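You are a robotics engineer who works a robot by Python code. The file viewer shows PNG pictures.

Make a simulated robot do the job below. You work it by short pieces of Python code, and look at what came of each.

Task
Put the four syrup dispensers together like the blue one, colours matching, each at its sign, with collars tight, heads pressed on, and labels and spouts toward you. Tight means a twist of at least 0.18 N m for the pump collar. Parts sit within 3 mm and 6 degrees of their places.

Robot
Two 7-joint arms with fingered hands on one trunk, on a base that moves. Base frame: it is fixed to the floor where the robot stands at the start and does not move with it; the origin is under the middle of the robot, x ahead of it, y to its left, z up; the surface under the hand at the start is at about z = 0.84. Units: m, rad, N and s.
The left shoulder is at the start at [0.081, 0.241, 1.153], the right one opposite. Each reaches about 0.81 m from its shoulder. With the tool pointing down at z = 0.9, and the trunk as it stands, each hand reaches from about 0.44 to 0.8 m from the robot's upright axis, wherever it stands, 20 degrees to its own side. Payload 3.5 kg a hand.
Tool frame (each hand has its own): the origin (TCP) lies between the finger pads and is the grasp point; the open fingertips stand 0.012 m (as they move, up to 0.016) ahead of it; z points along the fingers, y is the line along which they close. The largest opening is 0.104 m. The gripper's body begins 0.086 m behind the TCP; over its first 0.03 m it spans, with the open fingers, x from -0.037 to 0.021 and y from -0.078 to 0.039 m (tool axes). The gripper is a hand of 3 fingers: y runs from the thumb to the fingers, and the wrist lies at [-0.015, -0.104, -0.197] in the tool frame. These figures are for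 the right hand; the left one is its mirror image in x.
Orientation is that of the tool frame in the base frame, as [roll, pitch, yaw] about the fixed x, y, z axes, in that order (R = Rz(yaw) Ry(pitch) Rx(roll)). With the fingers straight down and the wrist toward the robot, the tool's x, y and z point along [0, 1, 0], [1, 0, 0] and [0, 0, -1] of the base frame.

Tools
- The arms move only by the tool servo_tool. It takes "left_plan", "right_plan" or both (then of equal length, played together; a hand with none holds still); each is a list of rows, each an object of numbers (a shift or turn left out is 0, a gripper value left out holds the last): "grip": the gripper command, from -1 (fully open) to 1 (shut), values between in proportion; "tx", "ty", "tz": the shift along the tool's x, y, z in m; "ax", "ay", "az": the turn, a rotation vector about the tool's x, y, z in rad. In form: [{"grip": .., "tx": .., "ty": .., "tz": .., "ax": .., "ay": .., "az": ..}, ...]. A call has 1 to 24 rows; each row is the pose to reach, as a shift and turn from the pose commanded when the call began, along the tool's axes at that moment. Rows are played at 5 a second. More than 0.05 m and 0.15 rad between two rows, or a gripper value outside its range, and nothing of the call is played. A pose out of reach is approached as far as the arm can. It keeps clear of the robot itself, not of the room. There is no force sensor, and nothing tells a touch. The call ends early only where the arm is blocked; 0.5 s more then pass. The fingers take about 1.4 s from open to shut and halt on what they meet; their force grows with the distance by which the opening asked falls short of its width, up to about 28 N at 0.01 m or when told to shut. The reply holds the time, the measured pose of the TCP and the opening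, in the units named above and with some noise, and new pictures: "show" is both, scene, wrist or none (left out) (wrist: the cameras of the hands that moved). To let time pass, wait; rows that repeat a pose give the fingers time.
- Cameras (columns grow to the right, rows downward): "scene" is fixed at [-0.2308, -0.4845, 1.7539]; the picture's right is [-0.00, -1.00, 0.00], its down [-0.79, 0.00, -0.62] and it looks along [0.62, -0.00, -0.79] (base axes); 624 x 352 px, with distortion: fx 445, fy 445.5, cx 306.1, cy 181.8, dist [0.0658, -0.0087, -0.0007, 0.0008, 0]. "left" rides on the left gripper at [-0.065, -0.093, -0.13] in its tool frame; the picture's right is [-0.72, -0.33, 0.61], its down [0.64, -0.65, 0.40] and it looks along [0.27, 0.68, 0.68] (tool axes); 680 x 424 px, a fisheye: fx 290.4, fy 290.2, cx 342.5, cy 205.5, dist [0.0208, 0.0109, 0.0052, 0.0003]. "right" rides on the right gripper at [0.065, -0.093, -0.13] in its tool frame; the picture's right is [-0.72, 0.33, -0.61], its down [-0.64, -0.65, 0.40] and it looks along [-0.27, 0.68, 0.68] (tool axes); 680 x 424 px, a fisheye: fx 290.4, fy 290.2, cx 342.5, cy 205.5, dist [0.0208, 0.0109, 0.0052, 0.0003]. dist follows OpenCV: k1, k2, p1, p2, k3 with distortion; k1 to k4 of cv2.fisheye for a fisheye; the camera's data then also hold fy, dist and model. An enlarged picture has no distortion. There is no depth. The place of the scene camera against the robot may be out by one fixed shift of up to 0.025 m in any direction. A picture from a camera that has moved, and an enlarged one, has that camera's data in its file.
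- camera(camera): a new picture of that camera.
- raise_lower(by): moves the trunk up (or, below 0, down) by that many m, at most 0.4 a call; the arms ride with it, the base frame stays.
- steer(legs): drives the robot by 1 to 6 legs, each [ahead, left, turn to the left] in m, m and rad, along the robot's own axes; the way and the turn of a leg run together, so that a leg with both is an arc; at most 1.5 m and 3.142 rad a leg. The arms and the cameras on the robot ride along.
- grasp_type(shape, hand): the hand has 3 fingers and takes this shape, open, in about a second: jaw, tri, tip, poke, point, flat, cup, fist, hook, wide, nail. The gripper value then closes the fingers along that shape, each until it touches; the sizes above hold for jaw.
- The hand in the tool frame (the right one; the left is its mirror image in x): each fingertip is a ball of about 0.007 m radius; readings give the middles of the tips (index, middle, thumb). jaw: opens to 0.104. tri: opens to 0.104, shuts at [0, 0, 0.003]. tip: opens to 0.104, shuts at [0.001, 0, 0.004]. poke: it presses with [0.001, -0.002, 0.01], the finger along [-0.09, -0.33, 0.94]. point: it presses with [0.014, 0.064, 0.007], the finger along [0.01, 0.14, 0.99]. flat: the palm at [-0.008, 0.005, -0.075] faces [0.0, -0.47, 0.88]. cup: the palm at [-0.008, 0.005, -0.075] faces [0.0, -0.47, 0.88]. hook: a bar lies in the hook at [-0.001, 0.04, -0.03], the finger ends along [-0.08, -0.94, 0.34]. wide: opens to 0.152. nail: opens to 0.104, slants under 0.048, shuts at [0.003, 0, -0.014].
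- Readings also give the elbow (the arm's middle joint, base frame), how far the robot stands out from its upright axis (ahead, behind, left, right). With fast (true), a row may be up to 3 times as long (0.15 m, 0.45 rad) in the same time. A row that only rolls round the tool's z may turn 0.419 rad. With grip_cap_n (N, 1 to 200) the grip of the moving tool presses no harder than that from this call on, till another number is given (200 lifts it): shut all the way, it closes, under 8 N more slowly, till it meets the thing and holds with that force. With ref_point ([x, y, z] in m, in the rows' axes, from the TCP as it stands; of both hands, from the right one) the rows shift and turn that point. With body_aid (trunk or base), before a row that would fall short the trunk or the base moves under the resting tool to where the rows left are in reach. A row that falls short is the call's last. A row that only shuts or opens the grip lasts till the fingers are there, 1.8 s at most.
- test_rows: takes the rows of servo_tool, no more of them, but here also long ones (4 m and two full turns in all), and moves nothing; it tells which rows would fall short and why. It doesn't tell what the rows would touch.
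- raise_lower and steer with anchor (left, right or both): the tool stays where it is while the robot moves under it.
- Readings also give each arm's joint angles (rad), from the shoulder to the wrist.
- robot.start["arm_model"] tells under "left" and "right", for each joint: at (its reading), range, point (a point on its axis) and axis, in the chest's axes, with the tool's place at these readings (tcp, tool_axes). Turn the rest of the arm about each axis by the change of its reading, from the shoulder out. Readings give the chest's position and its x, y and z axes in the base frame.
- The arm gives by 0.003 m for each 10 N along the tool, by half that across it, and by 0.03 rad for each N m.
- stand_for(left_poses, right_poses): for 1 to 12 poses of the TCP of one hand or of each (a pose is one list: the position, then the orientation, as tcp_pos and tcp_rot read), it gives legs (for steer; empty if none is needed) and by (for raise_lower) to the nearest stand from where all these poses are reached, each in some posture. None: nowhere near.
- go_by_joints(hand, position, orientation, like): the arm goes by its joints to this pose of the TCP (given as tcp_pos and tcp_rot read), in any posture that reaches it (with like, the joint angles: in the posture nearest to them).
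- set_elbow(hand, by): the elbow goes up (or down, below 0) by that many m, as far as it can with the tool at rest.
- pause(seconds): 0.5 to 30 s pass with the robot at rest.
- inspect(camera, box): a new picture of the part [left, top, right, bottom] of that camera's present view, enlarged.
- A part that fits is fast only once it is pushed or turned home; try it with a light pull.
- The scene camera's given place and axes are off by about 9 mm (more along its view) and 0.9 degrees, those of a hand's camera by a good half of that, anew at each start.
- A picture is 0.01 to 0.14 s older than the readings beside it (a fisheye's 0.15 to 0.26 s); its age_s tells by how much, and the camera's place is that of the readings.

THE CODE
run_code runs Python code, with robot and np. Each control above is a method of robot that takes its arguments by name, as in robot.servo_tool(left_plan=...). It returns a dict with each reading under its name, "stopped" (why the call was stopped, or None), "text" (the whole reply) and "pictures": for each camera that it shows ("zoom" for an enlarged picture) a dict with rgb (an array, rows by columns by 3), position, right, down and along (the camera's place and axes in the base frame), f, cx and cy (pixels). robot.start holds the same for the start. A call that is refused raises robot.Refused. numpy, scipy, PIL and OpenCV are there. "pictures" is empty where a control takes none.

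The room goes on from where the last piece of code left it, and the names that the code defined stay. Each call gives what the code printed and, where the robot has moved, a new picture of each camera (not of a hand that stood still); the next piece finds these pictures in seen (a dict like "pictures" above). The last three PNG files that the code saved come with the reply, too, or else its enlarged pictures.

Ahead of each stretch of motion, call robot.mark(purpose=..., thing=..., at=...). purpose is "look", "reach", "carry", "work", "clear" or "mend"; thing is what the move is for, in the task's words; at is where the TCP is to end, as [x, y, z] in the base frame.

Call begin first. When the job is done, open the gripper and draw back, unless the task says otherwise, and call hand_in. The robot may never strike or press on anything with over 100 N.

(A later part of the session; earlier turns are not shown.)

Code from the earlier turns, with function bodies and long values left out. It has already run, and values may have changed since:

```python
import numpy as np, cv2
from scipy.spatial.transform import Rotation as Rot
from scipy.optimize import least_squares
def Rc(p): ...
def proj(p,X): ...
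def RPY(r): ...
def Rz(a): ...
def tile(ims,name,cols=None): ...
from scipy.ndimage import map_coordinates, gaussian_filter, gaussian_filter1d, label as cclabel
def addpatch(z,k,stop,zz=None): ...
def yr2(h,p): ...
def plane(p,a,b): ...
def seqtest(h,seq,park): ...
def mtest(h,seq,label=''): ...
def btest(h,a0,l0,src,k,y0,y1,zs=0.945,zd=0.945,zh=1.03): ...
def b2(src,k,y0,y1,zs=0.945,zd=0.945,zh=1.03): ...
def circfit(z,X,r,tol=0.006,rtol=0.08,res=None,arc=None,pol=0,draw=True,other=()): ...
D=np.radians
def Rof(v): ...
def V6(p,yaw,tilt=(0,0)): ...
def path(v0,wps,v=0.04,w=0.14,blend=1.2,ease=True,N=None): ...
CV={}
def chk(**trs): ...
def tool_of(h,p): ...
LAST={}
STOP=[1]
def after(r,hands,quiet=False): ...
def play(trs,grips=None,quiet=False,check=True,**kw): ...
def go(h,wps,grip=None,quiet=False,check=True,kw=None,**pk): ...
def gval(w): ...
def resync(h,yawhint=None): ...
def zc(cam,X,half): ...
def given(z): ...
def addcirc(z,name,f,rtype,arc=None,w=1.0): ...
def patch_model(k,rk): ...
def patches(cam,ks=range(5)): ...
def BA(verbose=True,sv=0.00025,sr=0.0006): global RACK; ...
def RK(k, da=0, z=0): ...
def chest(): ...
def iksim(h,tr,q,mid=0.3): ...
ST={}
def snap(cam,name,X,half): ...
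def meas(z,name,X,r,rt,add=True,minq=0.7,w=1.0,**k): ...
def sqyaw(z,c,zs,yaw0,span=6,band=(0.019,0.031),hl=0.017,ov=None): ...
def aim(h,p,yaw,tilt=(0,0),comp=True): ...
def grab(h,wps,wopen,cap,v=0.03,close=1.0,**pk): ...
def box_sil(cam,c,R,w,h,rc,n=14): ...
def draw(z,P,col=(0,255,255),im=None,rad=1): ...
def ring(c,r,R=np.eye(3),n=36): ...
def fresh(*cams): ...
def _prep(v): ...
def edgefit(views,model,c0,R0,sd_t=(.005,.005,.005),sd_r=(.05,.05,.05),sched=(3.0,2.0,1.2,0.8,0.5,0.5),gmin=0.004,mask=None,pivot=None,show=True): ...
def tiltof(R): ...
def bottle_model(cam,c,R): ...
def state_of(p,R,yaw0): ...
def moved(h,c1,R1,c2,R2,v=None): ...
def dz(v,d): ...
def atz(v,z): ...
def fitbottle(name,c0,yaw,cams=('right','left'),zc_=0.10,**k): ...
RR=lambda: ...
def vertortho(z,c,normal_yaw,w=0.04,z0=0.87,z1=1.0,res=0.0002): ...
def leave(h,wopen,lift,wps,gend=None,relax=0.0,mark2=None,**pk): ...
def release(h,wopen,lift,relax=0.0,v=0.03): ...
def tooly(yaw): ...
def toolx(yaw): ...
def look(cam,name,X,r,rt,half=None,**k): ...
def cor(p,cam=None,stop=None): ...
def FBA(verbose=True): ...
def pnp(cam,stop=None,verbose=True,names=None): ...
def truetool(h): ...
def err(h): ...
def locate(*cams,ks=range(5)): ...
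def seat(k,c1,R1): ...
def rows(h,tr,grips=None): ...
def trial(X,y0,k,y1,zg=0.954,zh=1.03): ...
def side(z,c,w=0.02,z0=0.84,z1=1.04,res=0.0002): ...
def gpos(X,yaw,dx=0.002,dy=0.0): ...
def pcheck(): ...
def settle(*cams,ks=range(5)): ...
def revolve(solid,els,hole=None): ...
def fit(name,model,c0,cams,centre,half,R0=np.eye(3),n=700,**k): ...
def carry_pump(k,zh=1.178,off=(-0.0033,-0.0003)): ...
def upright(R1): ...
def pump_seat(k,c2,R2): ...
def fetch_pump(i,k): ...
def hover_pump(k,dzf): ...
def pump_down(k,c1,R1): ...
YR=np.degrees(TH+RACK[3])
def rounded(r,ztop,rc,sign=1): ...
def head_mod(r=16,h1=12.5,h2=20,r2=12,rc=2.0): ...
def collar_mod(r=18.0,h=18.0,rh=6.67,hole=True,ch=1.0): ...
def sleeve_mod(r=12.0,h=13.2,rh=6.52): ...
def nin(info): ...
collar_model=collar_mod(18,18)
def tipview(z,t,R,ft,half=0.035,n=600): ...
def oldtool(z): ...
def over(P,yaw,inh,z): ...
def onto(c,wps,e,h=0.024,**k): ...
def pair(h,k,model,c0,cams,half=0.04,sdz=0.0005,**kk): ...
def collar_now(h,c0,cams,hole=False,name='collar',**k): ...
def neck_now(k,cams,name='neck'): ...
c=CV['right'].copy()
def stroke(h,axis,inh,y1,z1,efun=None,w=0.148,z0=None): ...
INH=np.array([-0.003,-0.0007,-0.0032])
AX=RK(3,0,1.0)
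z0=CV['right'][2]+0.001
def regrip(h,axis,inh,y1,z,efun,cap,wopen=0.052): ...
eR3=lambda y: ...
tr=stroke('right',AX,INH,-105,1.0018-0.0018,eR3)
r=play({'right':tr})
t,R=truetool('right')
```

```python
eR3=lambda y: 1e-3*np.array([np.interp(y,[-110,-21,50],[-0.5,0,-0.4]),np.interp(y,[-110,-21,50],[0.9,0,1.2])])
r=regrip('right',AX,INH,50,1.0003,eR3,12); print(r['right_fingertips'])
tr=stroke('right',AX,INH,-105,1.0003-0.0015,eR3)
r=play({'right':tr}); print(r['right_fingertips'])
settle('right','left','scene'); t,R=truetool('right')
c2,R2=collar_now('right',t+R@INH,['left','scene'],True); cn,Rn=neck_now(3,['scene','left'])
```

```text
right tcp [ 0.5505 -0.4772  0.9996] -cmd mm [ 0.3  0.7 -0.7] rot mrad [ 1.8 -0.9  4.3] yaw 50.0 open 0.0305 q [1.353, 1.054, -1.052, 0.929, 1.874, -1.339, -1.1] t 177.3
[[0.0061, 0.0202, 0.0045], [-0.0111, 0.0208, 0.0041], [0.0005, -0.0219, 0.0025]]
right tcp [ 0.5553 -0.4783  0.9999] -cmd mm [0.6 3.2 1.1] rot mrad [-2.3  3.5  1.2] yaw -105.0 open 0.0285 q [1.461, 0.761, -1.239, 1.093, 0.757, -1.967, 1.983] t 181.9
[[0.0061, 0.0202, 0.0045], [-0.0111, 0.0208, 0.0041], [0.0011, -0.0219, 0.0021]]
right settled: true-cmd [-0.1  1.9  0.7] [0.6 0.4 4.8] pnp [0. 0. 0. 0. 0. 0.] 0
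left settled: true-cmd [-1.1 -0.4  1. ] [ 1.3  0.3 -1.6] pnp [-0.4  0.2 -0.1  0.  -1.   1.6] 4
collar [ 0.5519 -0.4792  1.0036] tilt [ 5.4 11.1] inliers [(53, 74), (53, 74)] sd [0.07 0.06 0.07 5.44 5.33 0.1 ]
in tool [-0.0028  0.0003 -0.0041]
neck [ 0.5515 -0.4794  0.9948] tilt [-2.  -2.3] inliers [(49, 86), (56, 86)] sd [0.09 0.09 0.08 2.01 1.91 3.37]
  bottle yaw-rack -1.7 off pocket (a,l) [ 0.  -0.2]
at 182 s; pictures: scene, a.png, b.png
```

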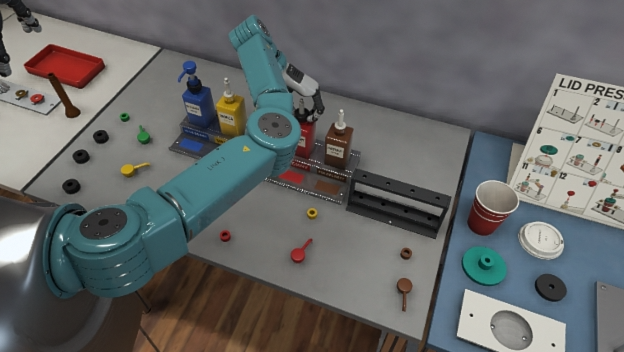

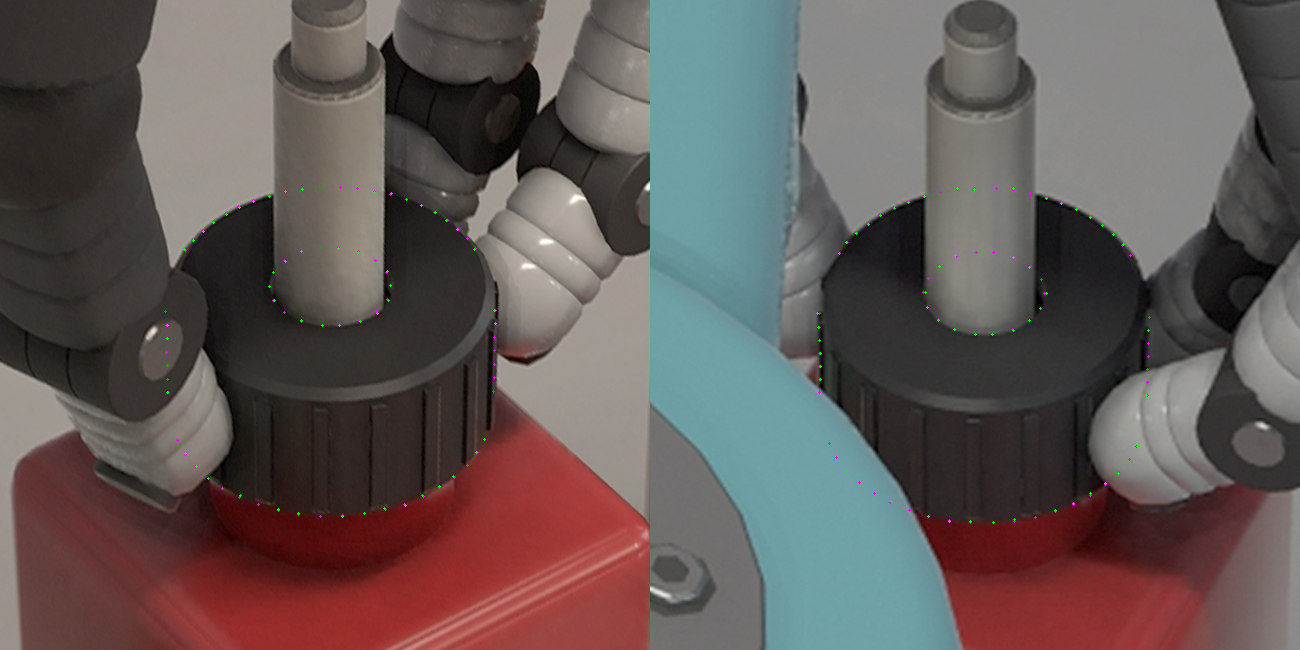

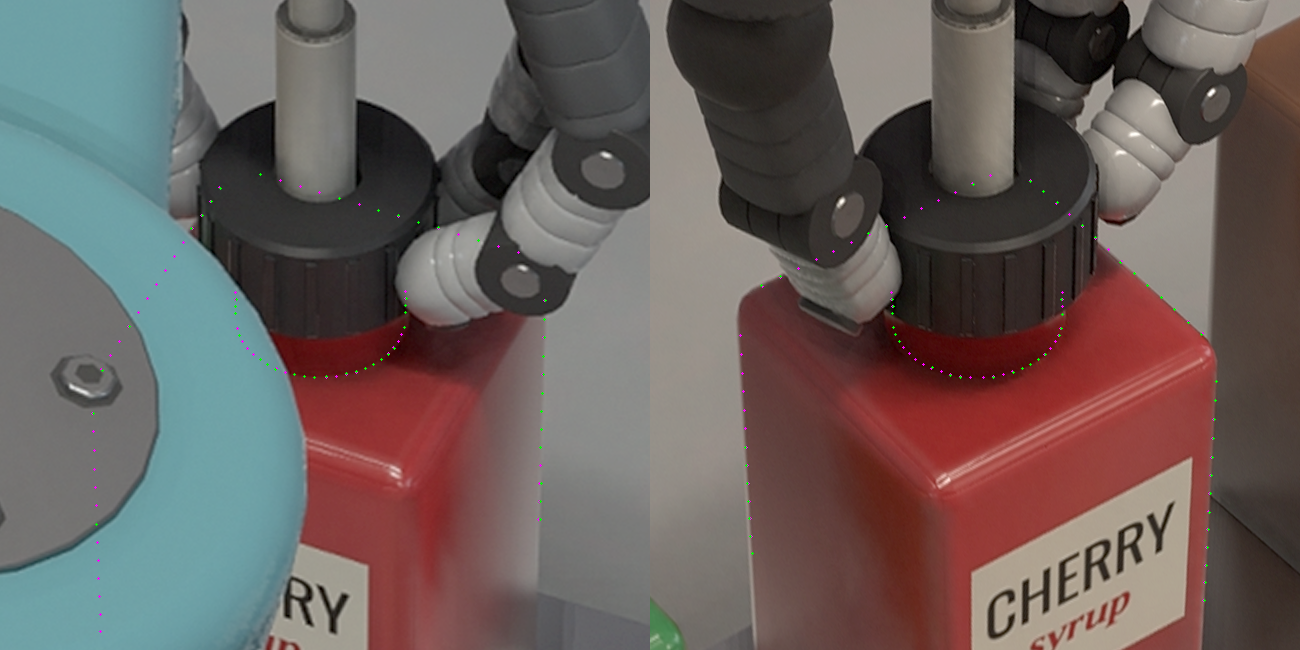

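```python
r=regrip('right',AX,INH,50,0.9995,eR3,12); print(r['right_fingertips'])
tr=stroke('right',AX,INH,-105,0.9995-0.0013,eR3)
r=play({'right':tr}); print(r['right_fingertips'])
settle('right','left','scene'); t,R=truetool('right'); print(LAST['right_tcp_rot'],LAST['right_joint angles'])
c2,R2=collar_now('right',t+R@INH,['left','scene'],True); cn,Rn=neck_now(3,['scene','left'])
```

```text
right tcp [ 0.55   -0.4771  0.9998] -cmd mm [-0.1  0.8  0.3] rot mrad [ 2.8 -3.5  0.2] yaw 50.0 open 0.0287 q [1.391, 1.073, -1.136, 0.944, 1.925, -1.309, -1.098] t 187.6
[[0.0061, 0.0205, 0.0043], [-0.0114, 0.0219, 0.0038], [0.0005, -0.0228, 0.0028]]
right tcp [ 0.5547 -0.4803  0.9989] -cmd mm [-0.1  1.2  0.7] rot mrad [ 3.1 -1.2  1.4] yaw -105.0 open 0.0276 q [1.464, 0.766, -1.248, 1.094, 0.771, -1.955, 1.986] t 192.0
[[0.0055, 0.0188, 0.0028], [-0.0107, 0.0207, 0.0047], [-0.0001, -0.0222, 0.0019]]
right settled: true-cmd [-1.3  0.4 -0.3] [ 2.2 -1.4  5.7] pnp [0. 0. 0. 0. 0. 0.] 0
left settled: true-cmd [-1.  -0.4  1. ] [ 1.3  0.4 -1.7] pnp [-0.4  0.2 -0.1 -0.  -0.9  1.7] 4
[-3.139, 0.001, -0.258] [1.463, 0.768, -1.248, 1.096, 0.77, -1.955, 1.986]
collar [ 0.5507 -0.4795  1.0027] tilt [8.1 3.5] inliers [(55, 74), (48, 74)] sd [0.07 0.06 0.07 5.31 5.28 0.1 ]
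in tool [-0.0031 -0.0008 -0.0048]
neck [ 0.5511 -0.4796  0.9945] tilt [-3.6 -1.4] inliers [(39, 86), (62, 86)] sd [0.12 0.09 0.08 2.05 2.03 3.33]
  bottle yaw-rack -0.7 off pocket (a,l) [-0.3 -0.6]
at 192 s; pictures: scene, a.png, b.png
```

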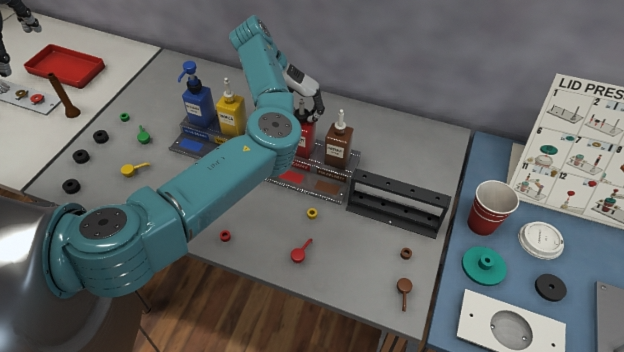

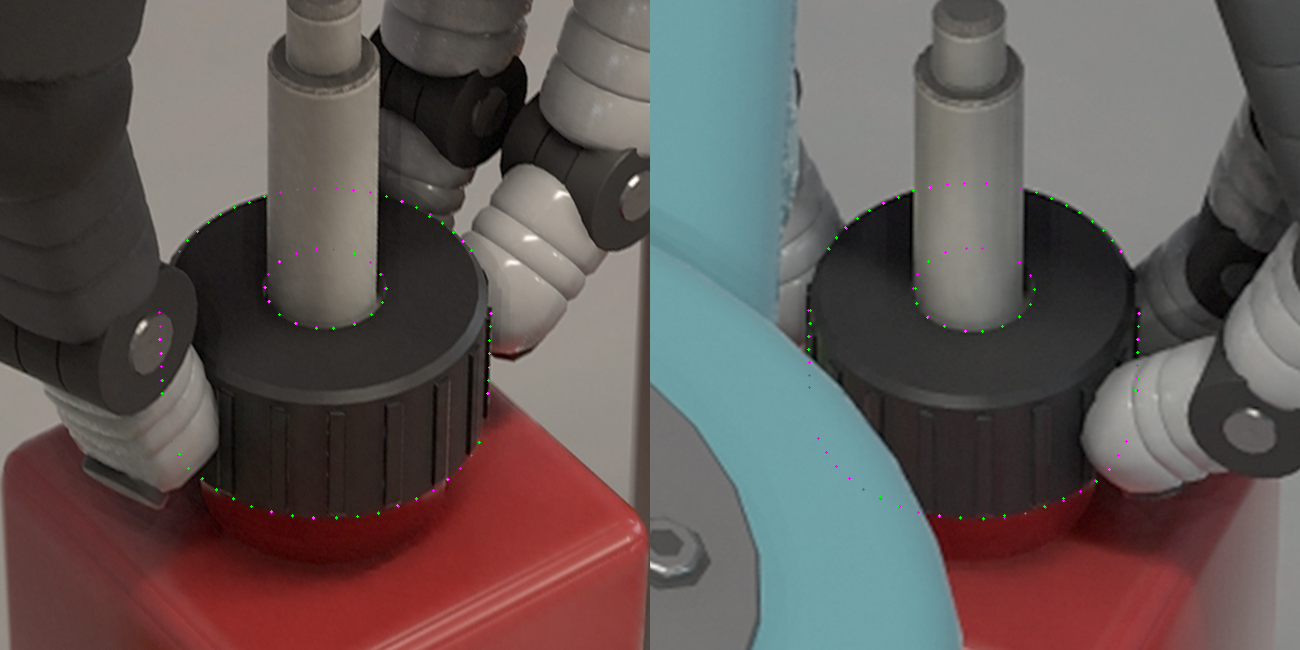

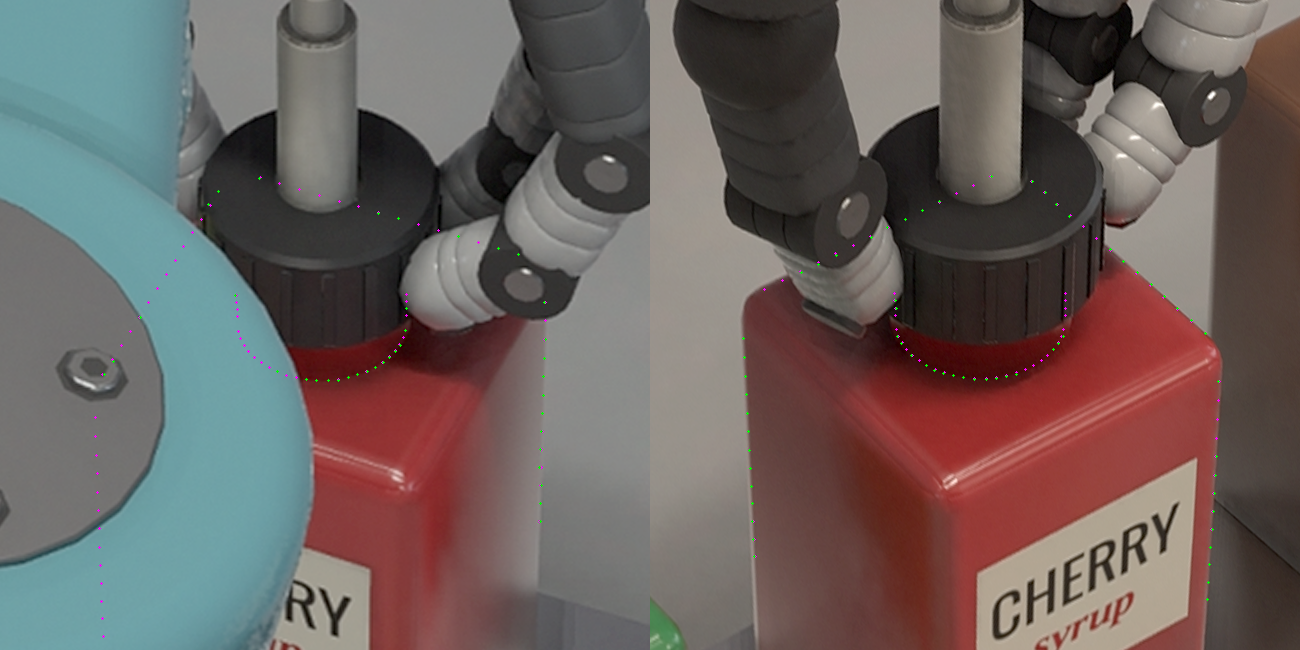

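```python
def ribs(z,c,dzs=(-0.013,-0.005),half=50):
    "phase of the collar ribs (deg, mod 20) from an unwrapped strip"
    d=z['position']-c; a0=np.arctan2(d[1],d[0]); A=a0+np.radians(np.arange(-half,half,0.25)); Zs=np.linspace(dzs[0],dzs[1],24)
    P=np.array([[c[0]+0.0182*np.cos(a),c[1]+0.0182*np.sin(a),c[2]+zz] for zz in Zs[::-1] for a in A]); uv=proj(z,P).astype(np.float32).reshape(len(Zs),len(A),2)
    im=cv2.remap(np.ascontiguousarray(z['rgb']),uv[...,0],uv[...,1],cv2.INTER_CUBIC)
    return cv2.resize(np.clip(im.astype(float)*3,0,255).astype(np.uint8),(len(A)*2,80))
STR=[]
def state(h,k,cams,ncams):
    settle(*cams); t,R=truetool(h); print('  rd yaw err mrad %.1f'%(1e3*(state_of(t,RPY(LAST[h+'_tcp_rot']),CV[h][3])[3]-CV[h][3])),'tips',LAST[h+'_fingertips'])
    c2,R2=collar_now(h,t+R@INH,cams,True); cn,Rn=neck_now(k,ncams)
    STR.append(ribs(cor(ST['collar',h,STOP[0]]),c2)); tile(STR[-8:],'c.png',1); return c2,cn
r=regrip('right',AX,INH,50,0.9988,eR3,12); print(r['right_fingertips'])
state('right',3,['right','left'],['right','left'])
r=play({'right':stroke('right',AX,INH,-30,0.9988-0.0007,eR3)})
state('right',3,['right','left'],['right','left'])
```

```text
right tcp [ 0.552  -0.4773  0.9992] -cmd mm [1.9 0.6 0.4] rot mrad [-0.9 -2.4 -0.1] yaw 50.0 open 0.0286 q [1.395, 1.07, -1.143, 0.937, 1.925, -1.307, -1.103] t 198.1
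[[0.0055, 0.0212, 0.0041], [-0.0107, 0.0207, 0.0047], [-0.0001, -0.0222, 0.0019]]
right settled: true-cmd [0.2 0.5 0.2] [0.1 0.6 1.3] pnp [-0.9  0.1 -0.9  1.2 -3.2  0.7] 4
left settled: true-cmd [-1.2 -0.4  1.1] [ 1.3  0.2 -1.5] pnp [-0.5  0.2 -0.1 -0.  -0.9  1.6] 4
  rd yaw err mrad -2.5 tips [[0.0055, 0.0212, 0.0041], [-0.0107, 0.0207, 0.0047], [-0.0001, -0.0222, 0.0019]]
collar [ 0.5523 -0.4795  1.0024] tilt [0.5 6. ] inliers [(53, 74), (52, 74)] sd [0.06 0.06 0.07 5.45 6.16 0.1 ]
in tool [-0.0029 -0.0003 -0.0034]
neck [ 0.5516 -0.4794  0.995 ] tilt [-1.4 -0.5] inliers [(56, 86), (43, 86)] sd [0.09 0.09 0.08 1.65 1.68 3.39]
  bottle yaw-rack -3.0 off pocket (a,l) [ 0.2 -0.2]
right tcp [ 0.5543 -0.4776  0.9987] -cmd mm [ 0.5 -0.6  0.6] rot mrad [-0.6 -5.2  2.1] yaw -30.0 open 0.0298 q [1.377, 1.218, -1.274, 1.616, 0.935, -1.199, 1.002] t 201.2
right settled: true-cmd [-0.2  0.1 -0.2] [ 0.4 -3.9  3.2] pnp [-0.7  0.6 -0.2 -1.  -1.8 -1.3] 4
left settled: true-cmd [-1.1 -0.4  1.1] [ 1.4  0.1 -2. ] pnp [-0.5  0.2 -0.1  0.3 -0.8  1.8] 5
  rd yaw err mrad 0.8 tips [[0.0055, 0.0212, 0.0041], [-0.0107, 0.0207, 0.0047], [-0.0001, -0.0222, 0.0019]]
collar [ 0.5516 -0.4795  1.0016] tilt [ 9.3 -2.7] inliers [(48, 74), (56, 74)] sd [0.11 0.17 0.21 5.21 5.81 0.1 ]
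in tool [-0.0032 -0.0004 -0.0037]
neck [ 0.5516 -0.4797  0.996 ] tilt [1.6 1.8] inliers [(53, 86), (59, 86)] sd [0.1  0.15 0.17 2.22 1.92 3.66]
  bottle yaw-rack 0.2 off pocket (a,l) [ 0.2 -0.4]
at 202 s; pictures: scene, right, a.png, b.png, c.png
```

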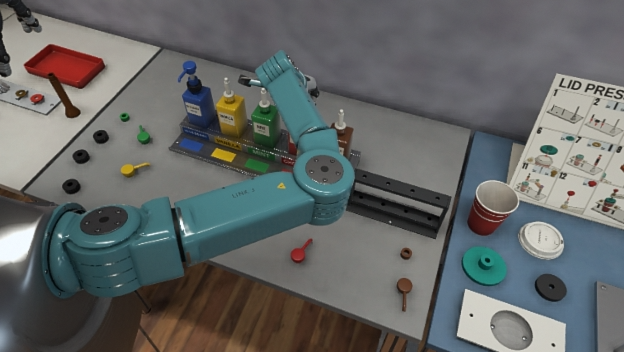

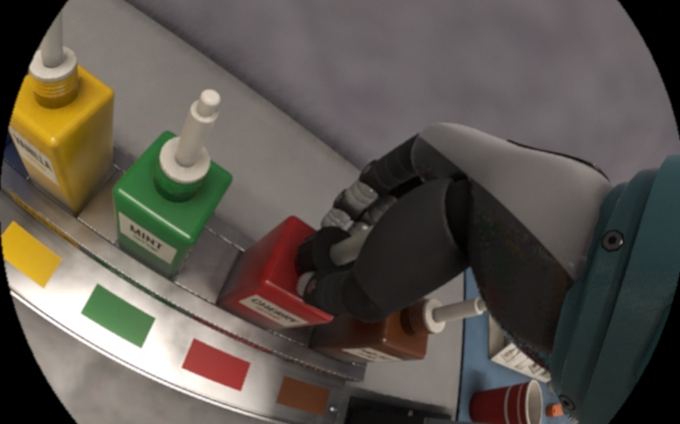

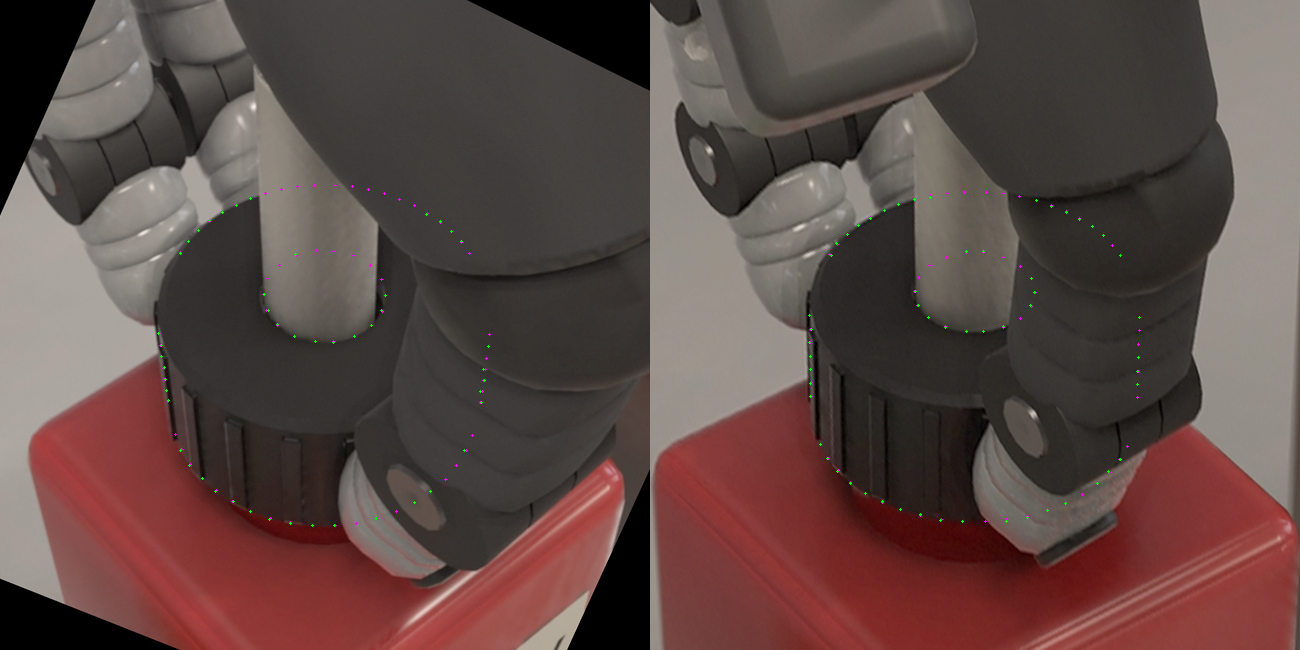

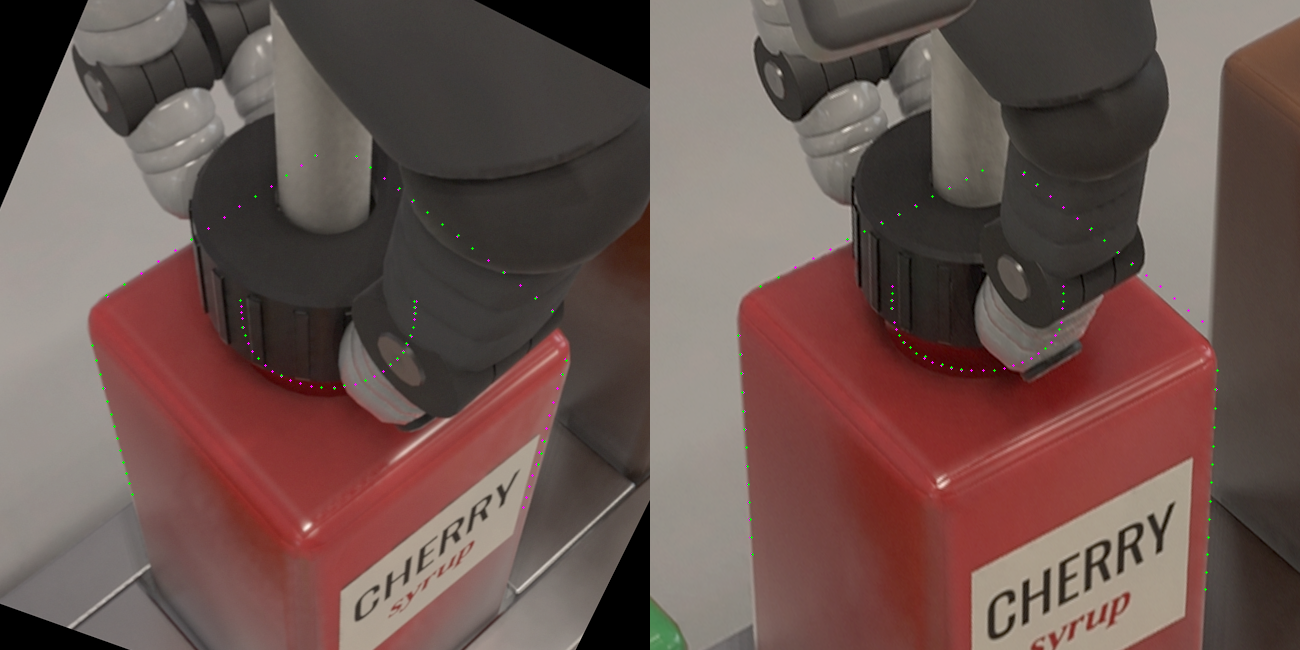

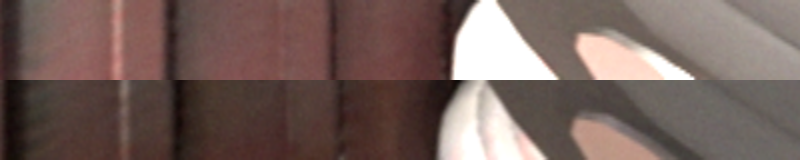

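```python
def labelyaw(z,k,span=7):
    c=RK(k); g=_prep(z); ys=np.arange(-span,span+.01,0.1); t=np.linspace(-0.018,0.018,50); out=[]
    for zl in (0.9502,0.9135):
        d=np.arange(-0.0335,-0.0215,0.00012); sc=[]
        for y in ys:
            a=D(YR+y); u=np.array([np.cos(a),np.sin(a),0]); v=np.array([-np.sin(a),np.cos(a),0])
            P=c+[0,0,zl]+d[:,None,None]*u+t[None,:,None]*v; uv=proj(z,P.reshape(-1,3))
            pr=np.stack([map_coordinates(g[...,ch],[uv[:,1],uv[:,0]],order=1,mode='nearest') for ch in range(3)],-1).reshape(len(d),len(t),3).mean(1); sc.append((np.diff(pr,axis=0)**2).sum(1).max())
        out.append(round(ys[np.argmax(sc)],1))
    return out
def byaw(k,cam):
    z=snap(cam,'label',RK(k,-0.0275,0.932),0.035); return labelyaw(z,k)
def state(h,k,cams,ncam):
    settle(*cams); t,R=truetool(h); print('  rd yaw err mrad %.1f'%(1e3*(state_of(t,RPY(LAST[h+'_tcp_rot']),CV[h][3])[3]-CV[h][3])),'tips',LAST[h+'_fingertips'])
    c2,R2=collar_now(h,t+R@INH,cams,True); print('  bottle yaw',byaw(k,ncam))
    STR.append(ribs(cor(ST['collar',h,STOP[0]]),c2)); tile(STR[-8:],'c.png',1); return c2
print('before',byaw(3,'left'),'blue',byaw(0,'left'),byaw(1,'left'),byaw(2,'left'))
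r=play({'right':stroke('right',AX,INH,-65,CV['right'][2]-0.0002,eR3,w=0.11)})
c2=state('right',3,['right','left'],'left')
```

```text
before [np.float64(-2.1), np.float64(-2.1)] blue [np.float64(-0.0), np.float64(-0.0)] [np.float64(-0.1), np.float64(-0.1)] [np.float64(-0.5), np.float64(-0.5)]
right tcp [ 0.5548 -0.4785  0.9974] -cmd mm [-0.   0.5 -0.5] rot mrad [-0.1 -2.6  3.1] yaw -65.0 open 0.0288 q [1.445, 1.042, -1.318, 1.515, 0.801, -1.607, 1.564] t 203.3
right settled: true-cmd [-0.2  0.  -0.1] [-0.6 -2.4  3.6] pnp [ 0.8 -0.2  0.2 -0.5 -0.2  0.1] 3
left settled: true-cmd [-1.  -0.3  1.1] [ 1.3  0.3 -2.1] pnp [-0.5  0.2 -0.1  0.3 -0.8  1.9] 5
  rd yaw err mrad 4.7 tips [[0.0055, 0.0212, 0.0041], [-0.0107, 0.0207, 0.0047], [-0.0001, -0.0222, 0.0019]]
collar [ 0.552  -0.4802  1.0011] tilt [8.1 3.9] inliers [(57, 74), (55, 74)] sd [0.06 0.1  0.11 6.3  5.83 0.1 ]
in tool [-0.003  -0.     -0.0033]
  bottle yaw [np.float64(-2.3), np.float64(-2.2)]
at 204 s; pictures: scene, right, a.png, c.png
```

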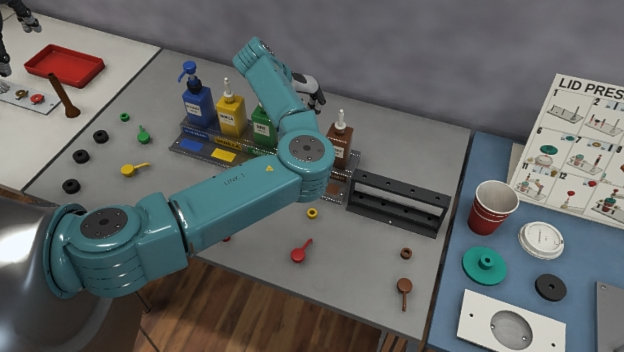

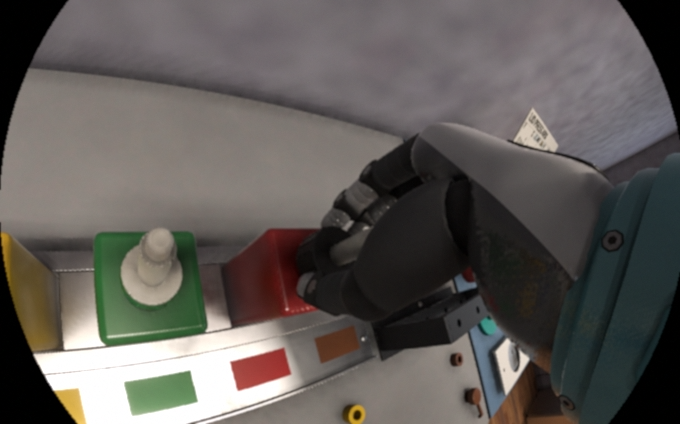

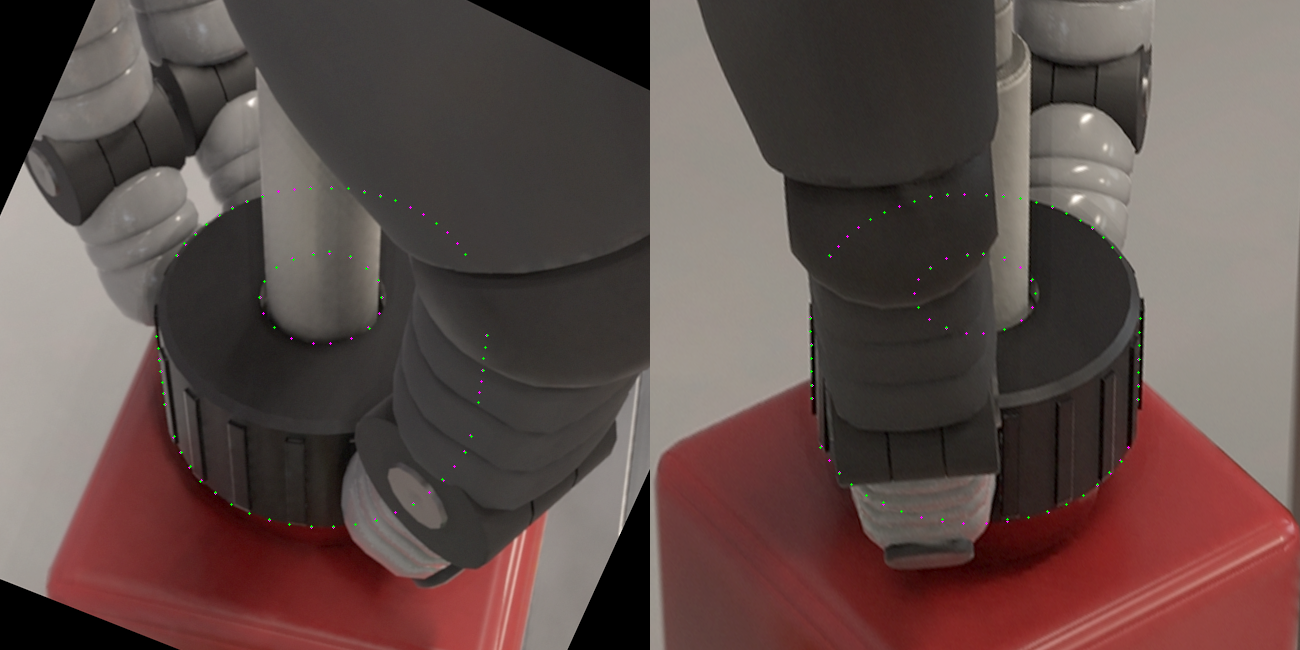

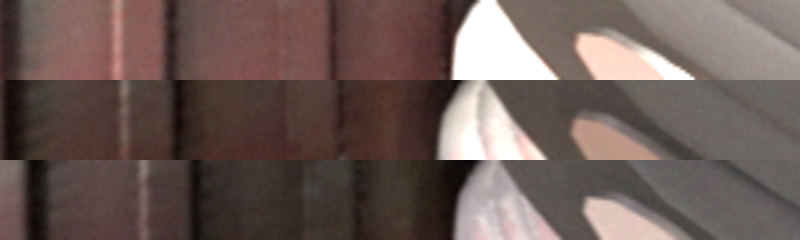

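```python
r=play({'right':stroke('right',AX,INH,-105,CV['right'][2]-0.0002,eR3,w=0.11)})
c2=state('right',3,['right','left','scene'],'left')
```

```text
right tcp [ 0.5541 -0.4794  0.9994] -cmd mm [-0.6  2.1  1.7] rot mrad [-0.6  1.5  1.6] yaw -105.0 open 0.0273 q [1.489, 0.773, -1.295, 1.101, 0.805, -1.946, 2.002] t 205.8
right settled: true-cmd [-0.4  2.9  0.6] [0.2 2.  8.2] pnp [0. 0. 0. 0. 0. 0.] 0
left settled: true-cmd [-0.8 -0.3  1. ] [ 1.3  0.3 -2. ] pnp [-0.6  0.2 -0.1  0.4 -0.9  1.9] 5
  rd yaw err mrad 7.8 tips [[0.0063, 0.0192, 0.0028], [-0.0101, 0.0222, 0.0039], [-0.0025, -0.0225, 0.0035]]
collar [ 0.5505 -0.4778  1.0013] tilt [8.7 8.6] inliers [(45, 74), (43, 74), (34, 74)] sd [0.06 0.06 0.06 5.72 5.57 0.1 ]
in tool [-0.0039  0.0002 -0.003 ]
  bottle yaw [np.float64(-2.0), np.float64(-1.8)]
at 206 s; pictures: scene, right, a.png, c.png
```

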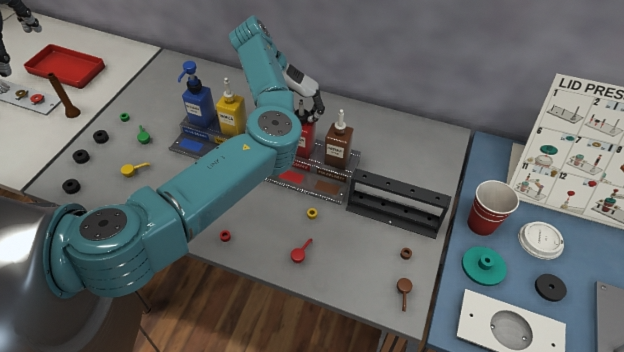

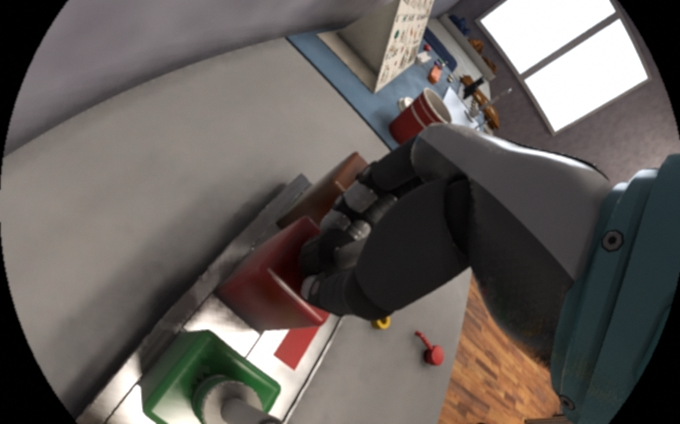

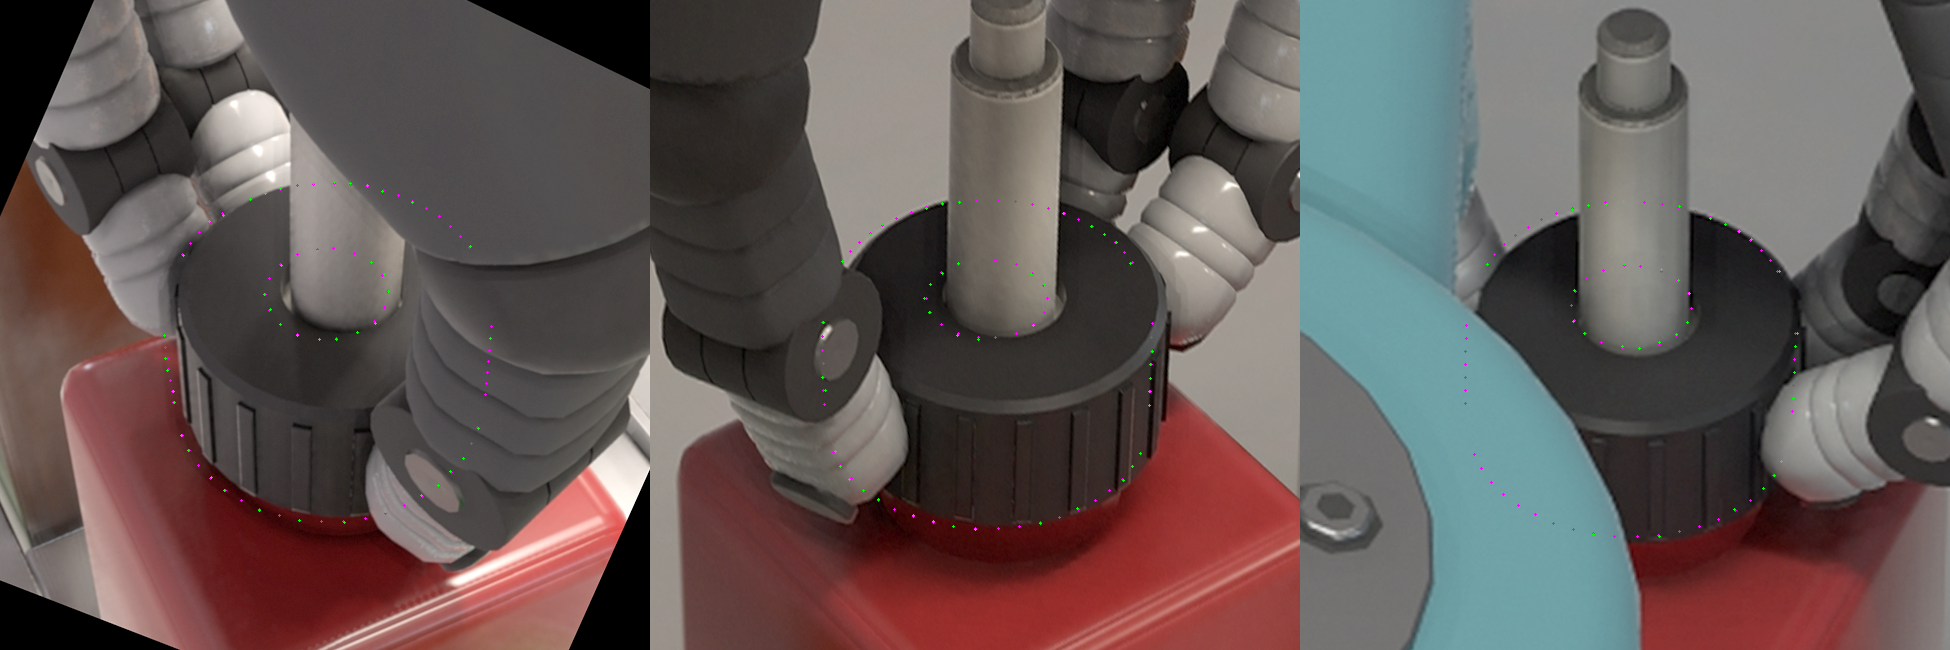

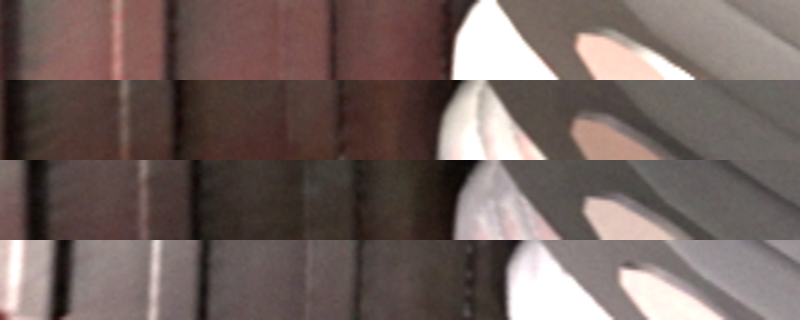

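```python
lib18=r'''
def farshots(h,boxes):
    out=[]
    for b in boxes:
        z=robot.inspect(camera=h,box=b)['pictures']['zoom']; out.append(z)
    return out
def relrot(A,B,h):
    "turn of the camera from shots A to shots B, from far features, in base axes (mrad)"
    da=[];db=[]
    for a,b in zip(A,B):
        ga=cv2.cvtColor(a['rgb'],cv2.COLOR_RGB2GRAY); gb=cv2.cvtColor(b['rgb'],cv2.COLOR_RGB2GRAY)
        p=cv2.goodFeaturesToTrack(cv2.GaussianBlur(ga,(0,0),1.5),60,0.04,12,blockSize=9)
        if p is None: continue
        q,st,_=cv2.calcOpticalFlowPyrLK(ga,gb,p,None,winSize=(31,31),maxLevel=3); p=p[st[:,0]==1,0]; q=q[st[:,0]==1,0]
        for P,z,L_ in ((p,a,da),(q,b,db)):
            d=np.c_[(P[:,0]-z['cx'])/z['f'],(P[:,1]-z['cy'])/z['f'],np.ones(len(P))]; L_.append(d/np.linalg.norm(d,axis=1)[:,None])
    da=np.vstack(da); db=np.vstack(db)
    f=least_squares(lambda w:(db@Rot.from_rotvec(w).as_matrix().T-da).ravel(),np.zeros(3),loss='cauchy',f_scale=0.0003)
    return np.round(Rc(A[0])@f.x*1e3,2),len(da),round(float(np.median(np.abs(f.fun))*1e3),2)
'''
open('lib.py','a').write(lib18); exec(lib18)
t,R=truetool('right')
c2,R2,ov=fit('collar',collar_model,t+R@INH+[-0.0015,0,0],['left','scene'],-0.004,0.036,n=650,sd_t=(.003,.003,.002),sd_r=(.02,.02,1e-4),sched=(3.5,2.5,1.5,0.8,0.4)); print('in tool',R.T@(c2-t)); tile(ov,'a.png')
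cn,Rn=neck_now(3,['scene','left'])
BX=[[470,20,570,120],[540,30,630,140],[600,120,660,180]]
A=farshots('right',BX); rdA=dict(LAST)
r=play({'right':np.vstack([CV['right']])},{'right':gval(0.052)})
settle('right','left','scene'); B=farshots('right',BX); print('spring-back',relrot(A,B,'right'))
print(rdA['right_tcp_rot'],LAST['right_tcp_rot'],rdA['right_joint angles'],LAST['right_joint angles'])
c3,R3,ov=fit('collar',collar_model,AX+[0,0,0.0015],['left','scene'],-0.004,0.036,n=650,sd_t=(.003,.003,.002),sd_r=(.02,.02,1e-4),sched=(3.5,2.5,1.5,0.8,0.4)); tile(ov,'c.png'); print(byaw(3,'left'))
```

```text
collar [ 0.5491 -0.4788  1.0017] tilt [ 2.7 -6.5] inliers [(57, 74), (38, 74)] sd [0.08 0.07 0.07 5.81 5.58 0.1 ]
in tool [-0.005   0.0015 -0.0034]
neck [ 0.5526 -0.4794  0.9958] tilt [ 0.5 -1.3] inliers [(27, 86), (36, 86)] sd [0.13 0.1  0.1  2.33 2.43 4.25]
  bottle yaw-rack -0.7 off pocket (a,l) [1.1 0.2]
right tcp [ 0.5528 -0.4788  0.9986] -cmd mm [-2.   2.6  0.9] rot mrad [ 0.8  0.1 -0.4] yaw -105.0 open 0.0517 q [1.487, 0.773, -1.293, 1.1, 0.805, -1.95, 2.005] t 207.7
right settled: true-cmd [-1.9  2.7  1. ] [ 0.9 -0.2 -0. ] pnp [0. 0. 0. 0. 0. 0.] 0
left settled: true-cmd [-1.1 -0.3  1.1] [ 1.3  0.1 -2. ] pnp [-0.5  0.2 -0.1  0.3 -0.9  1.8] 5
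spring-back (array([-0.51, -0.64, -6.7 ]), 82, 0.09)
[-3.141, -0.001, -0.254] [-3.141, 0.001, -0.263] [1.489, 0.775, -1.295, 1.103, 0.805, -1.946, 2.0] [1.487, 0.773, -1.293, 1.1, 0.805, -1.95, 2.005]
collar [ 0.5517 -0.4791  1.0015] tilt [6.7 8.6] inliers [(63, 74), (37, 74)] sd [0.07 0.06 0.07 5.42 4.73 0.1 ]
[np.float64(-1.5), np.float64(-1.4)]
at 208 s; pictures: scene, right, a.png, b.png, c.png
```

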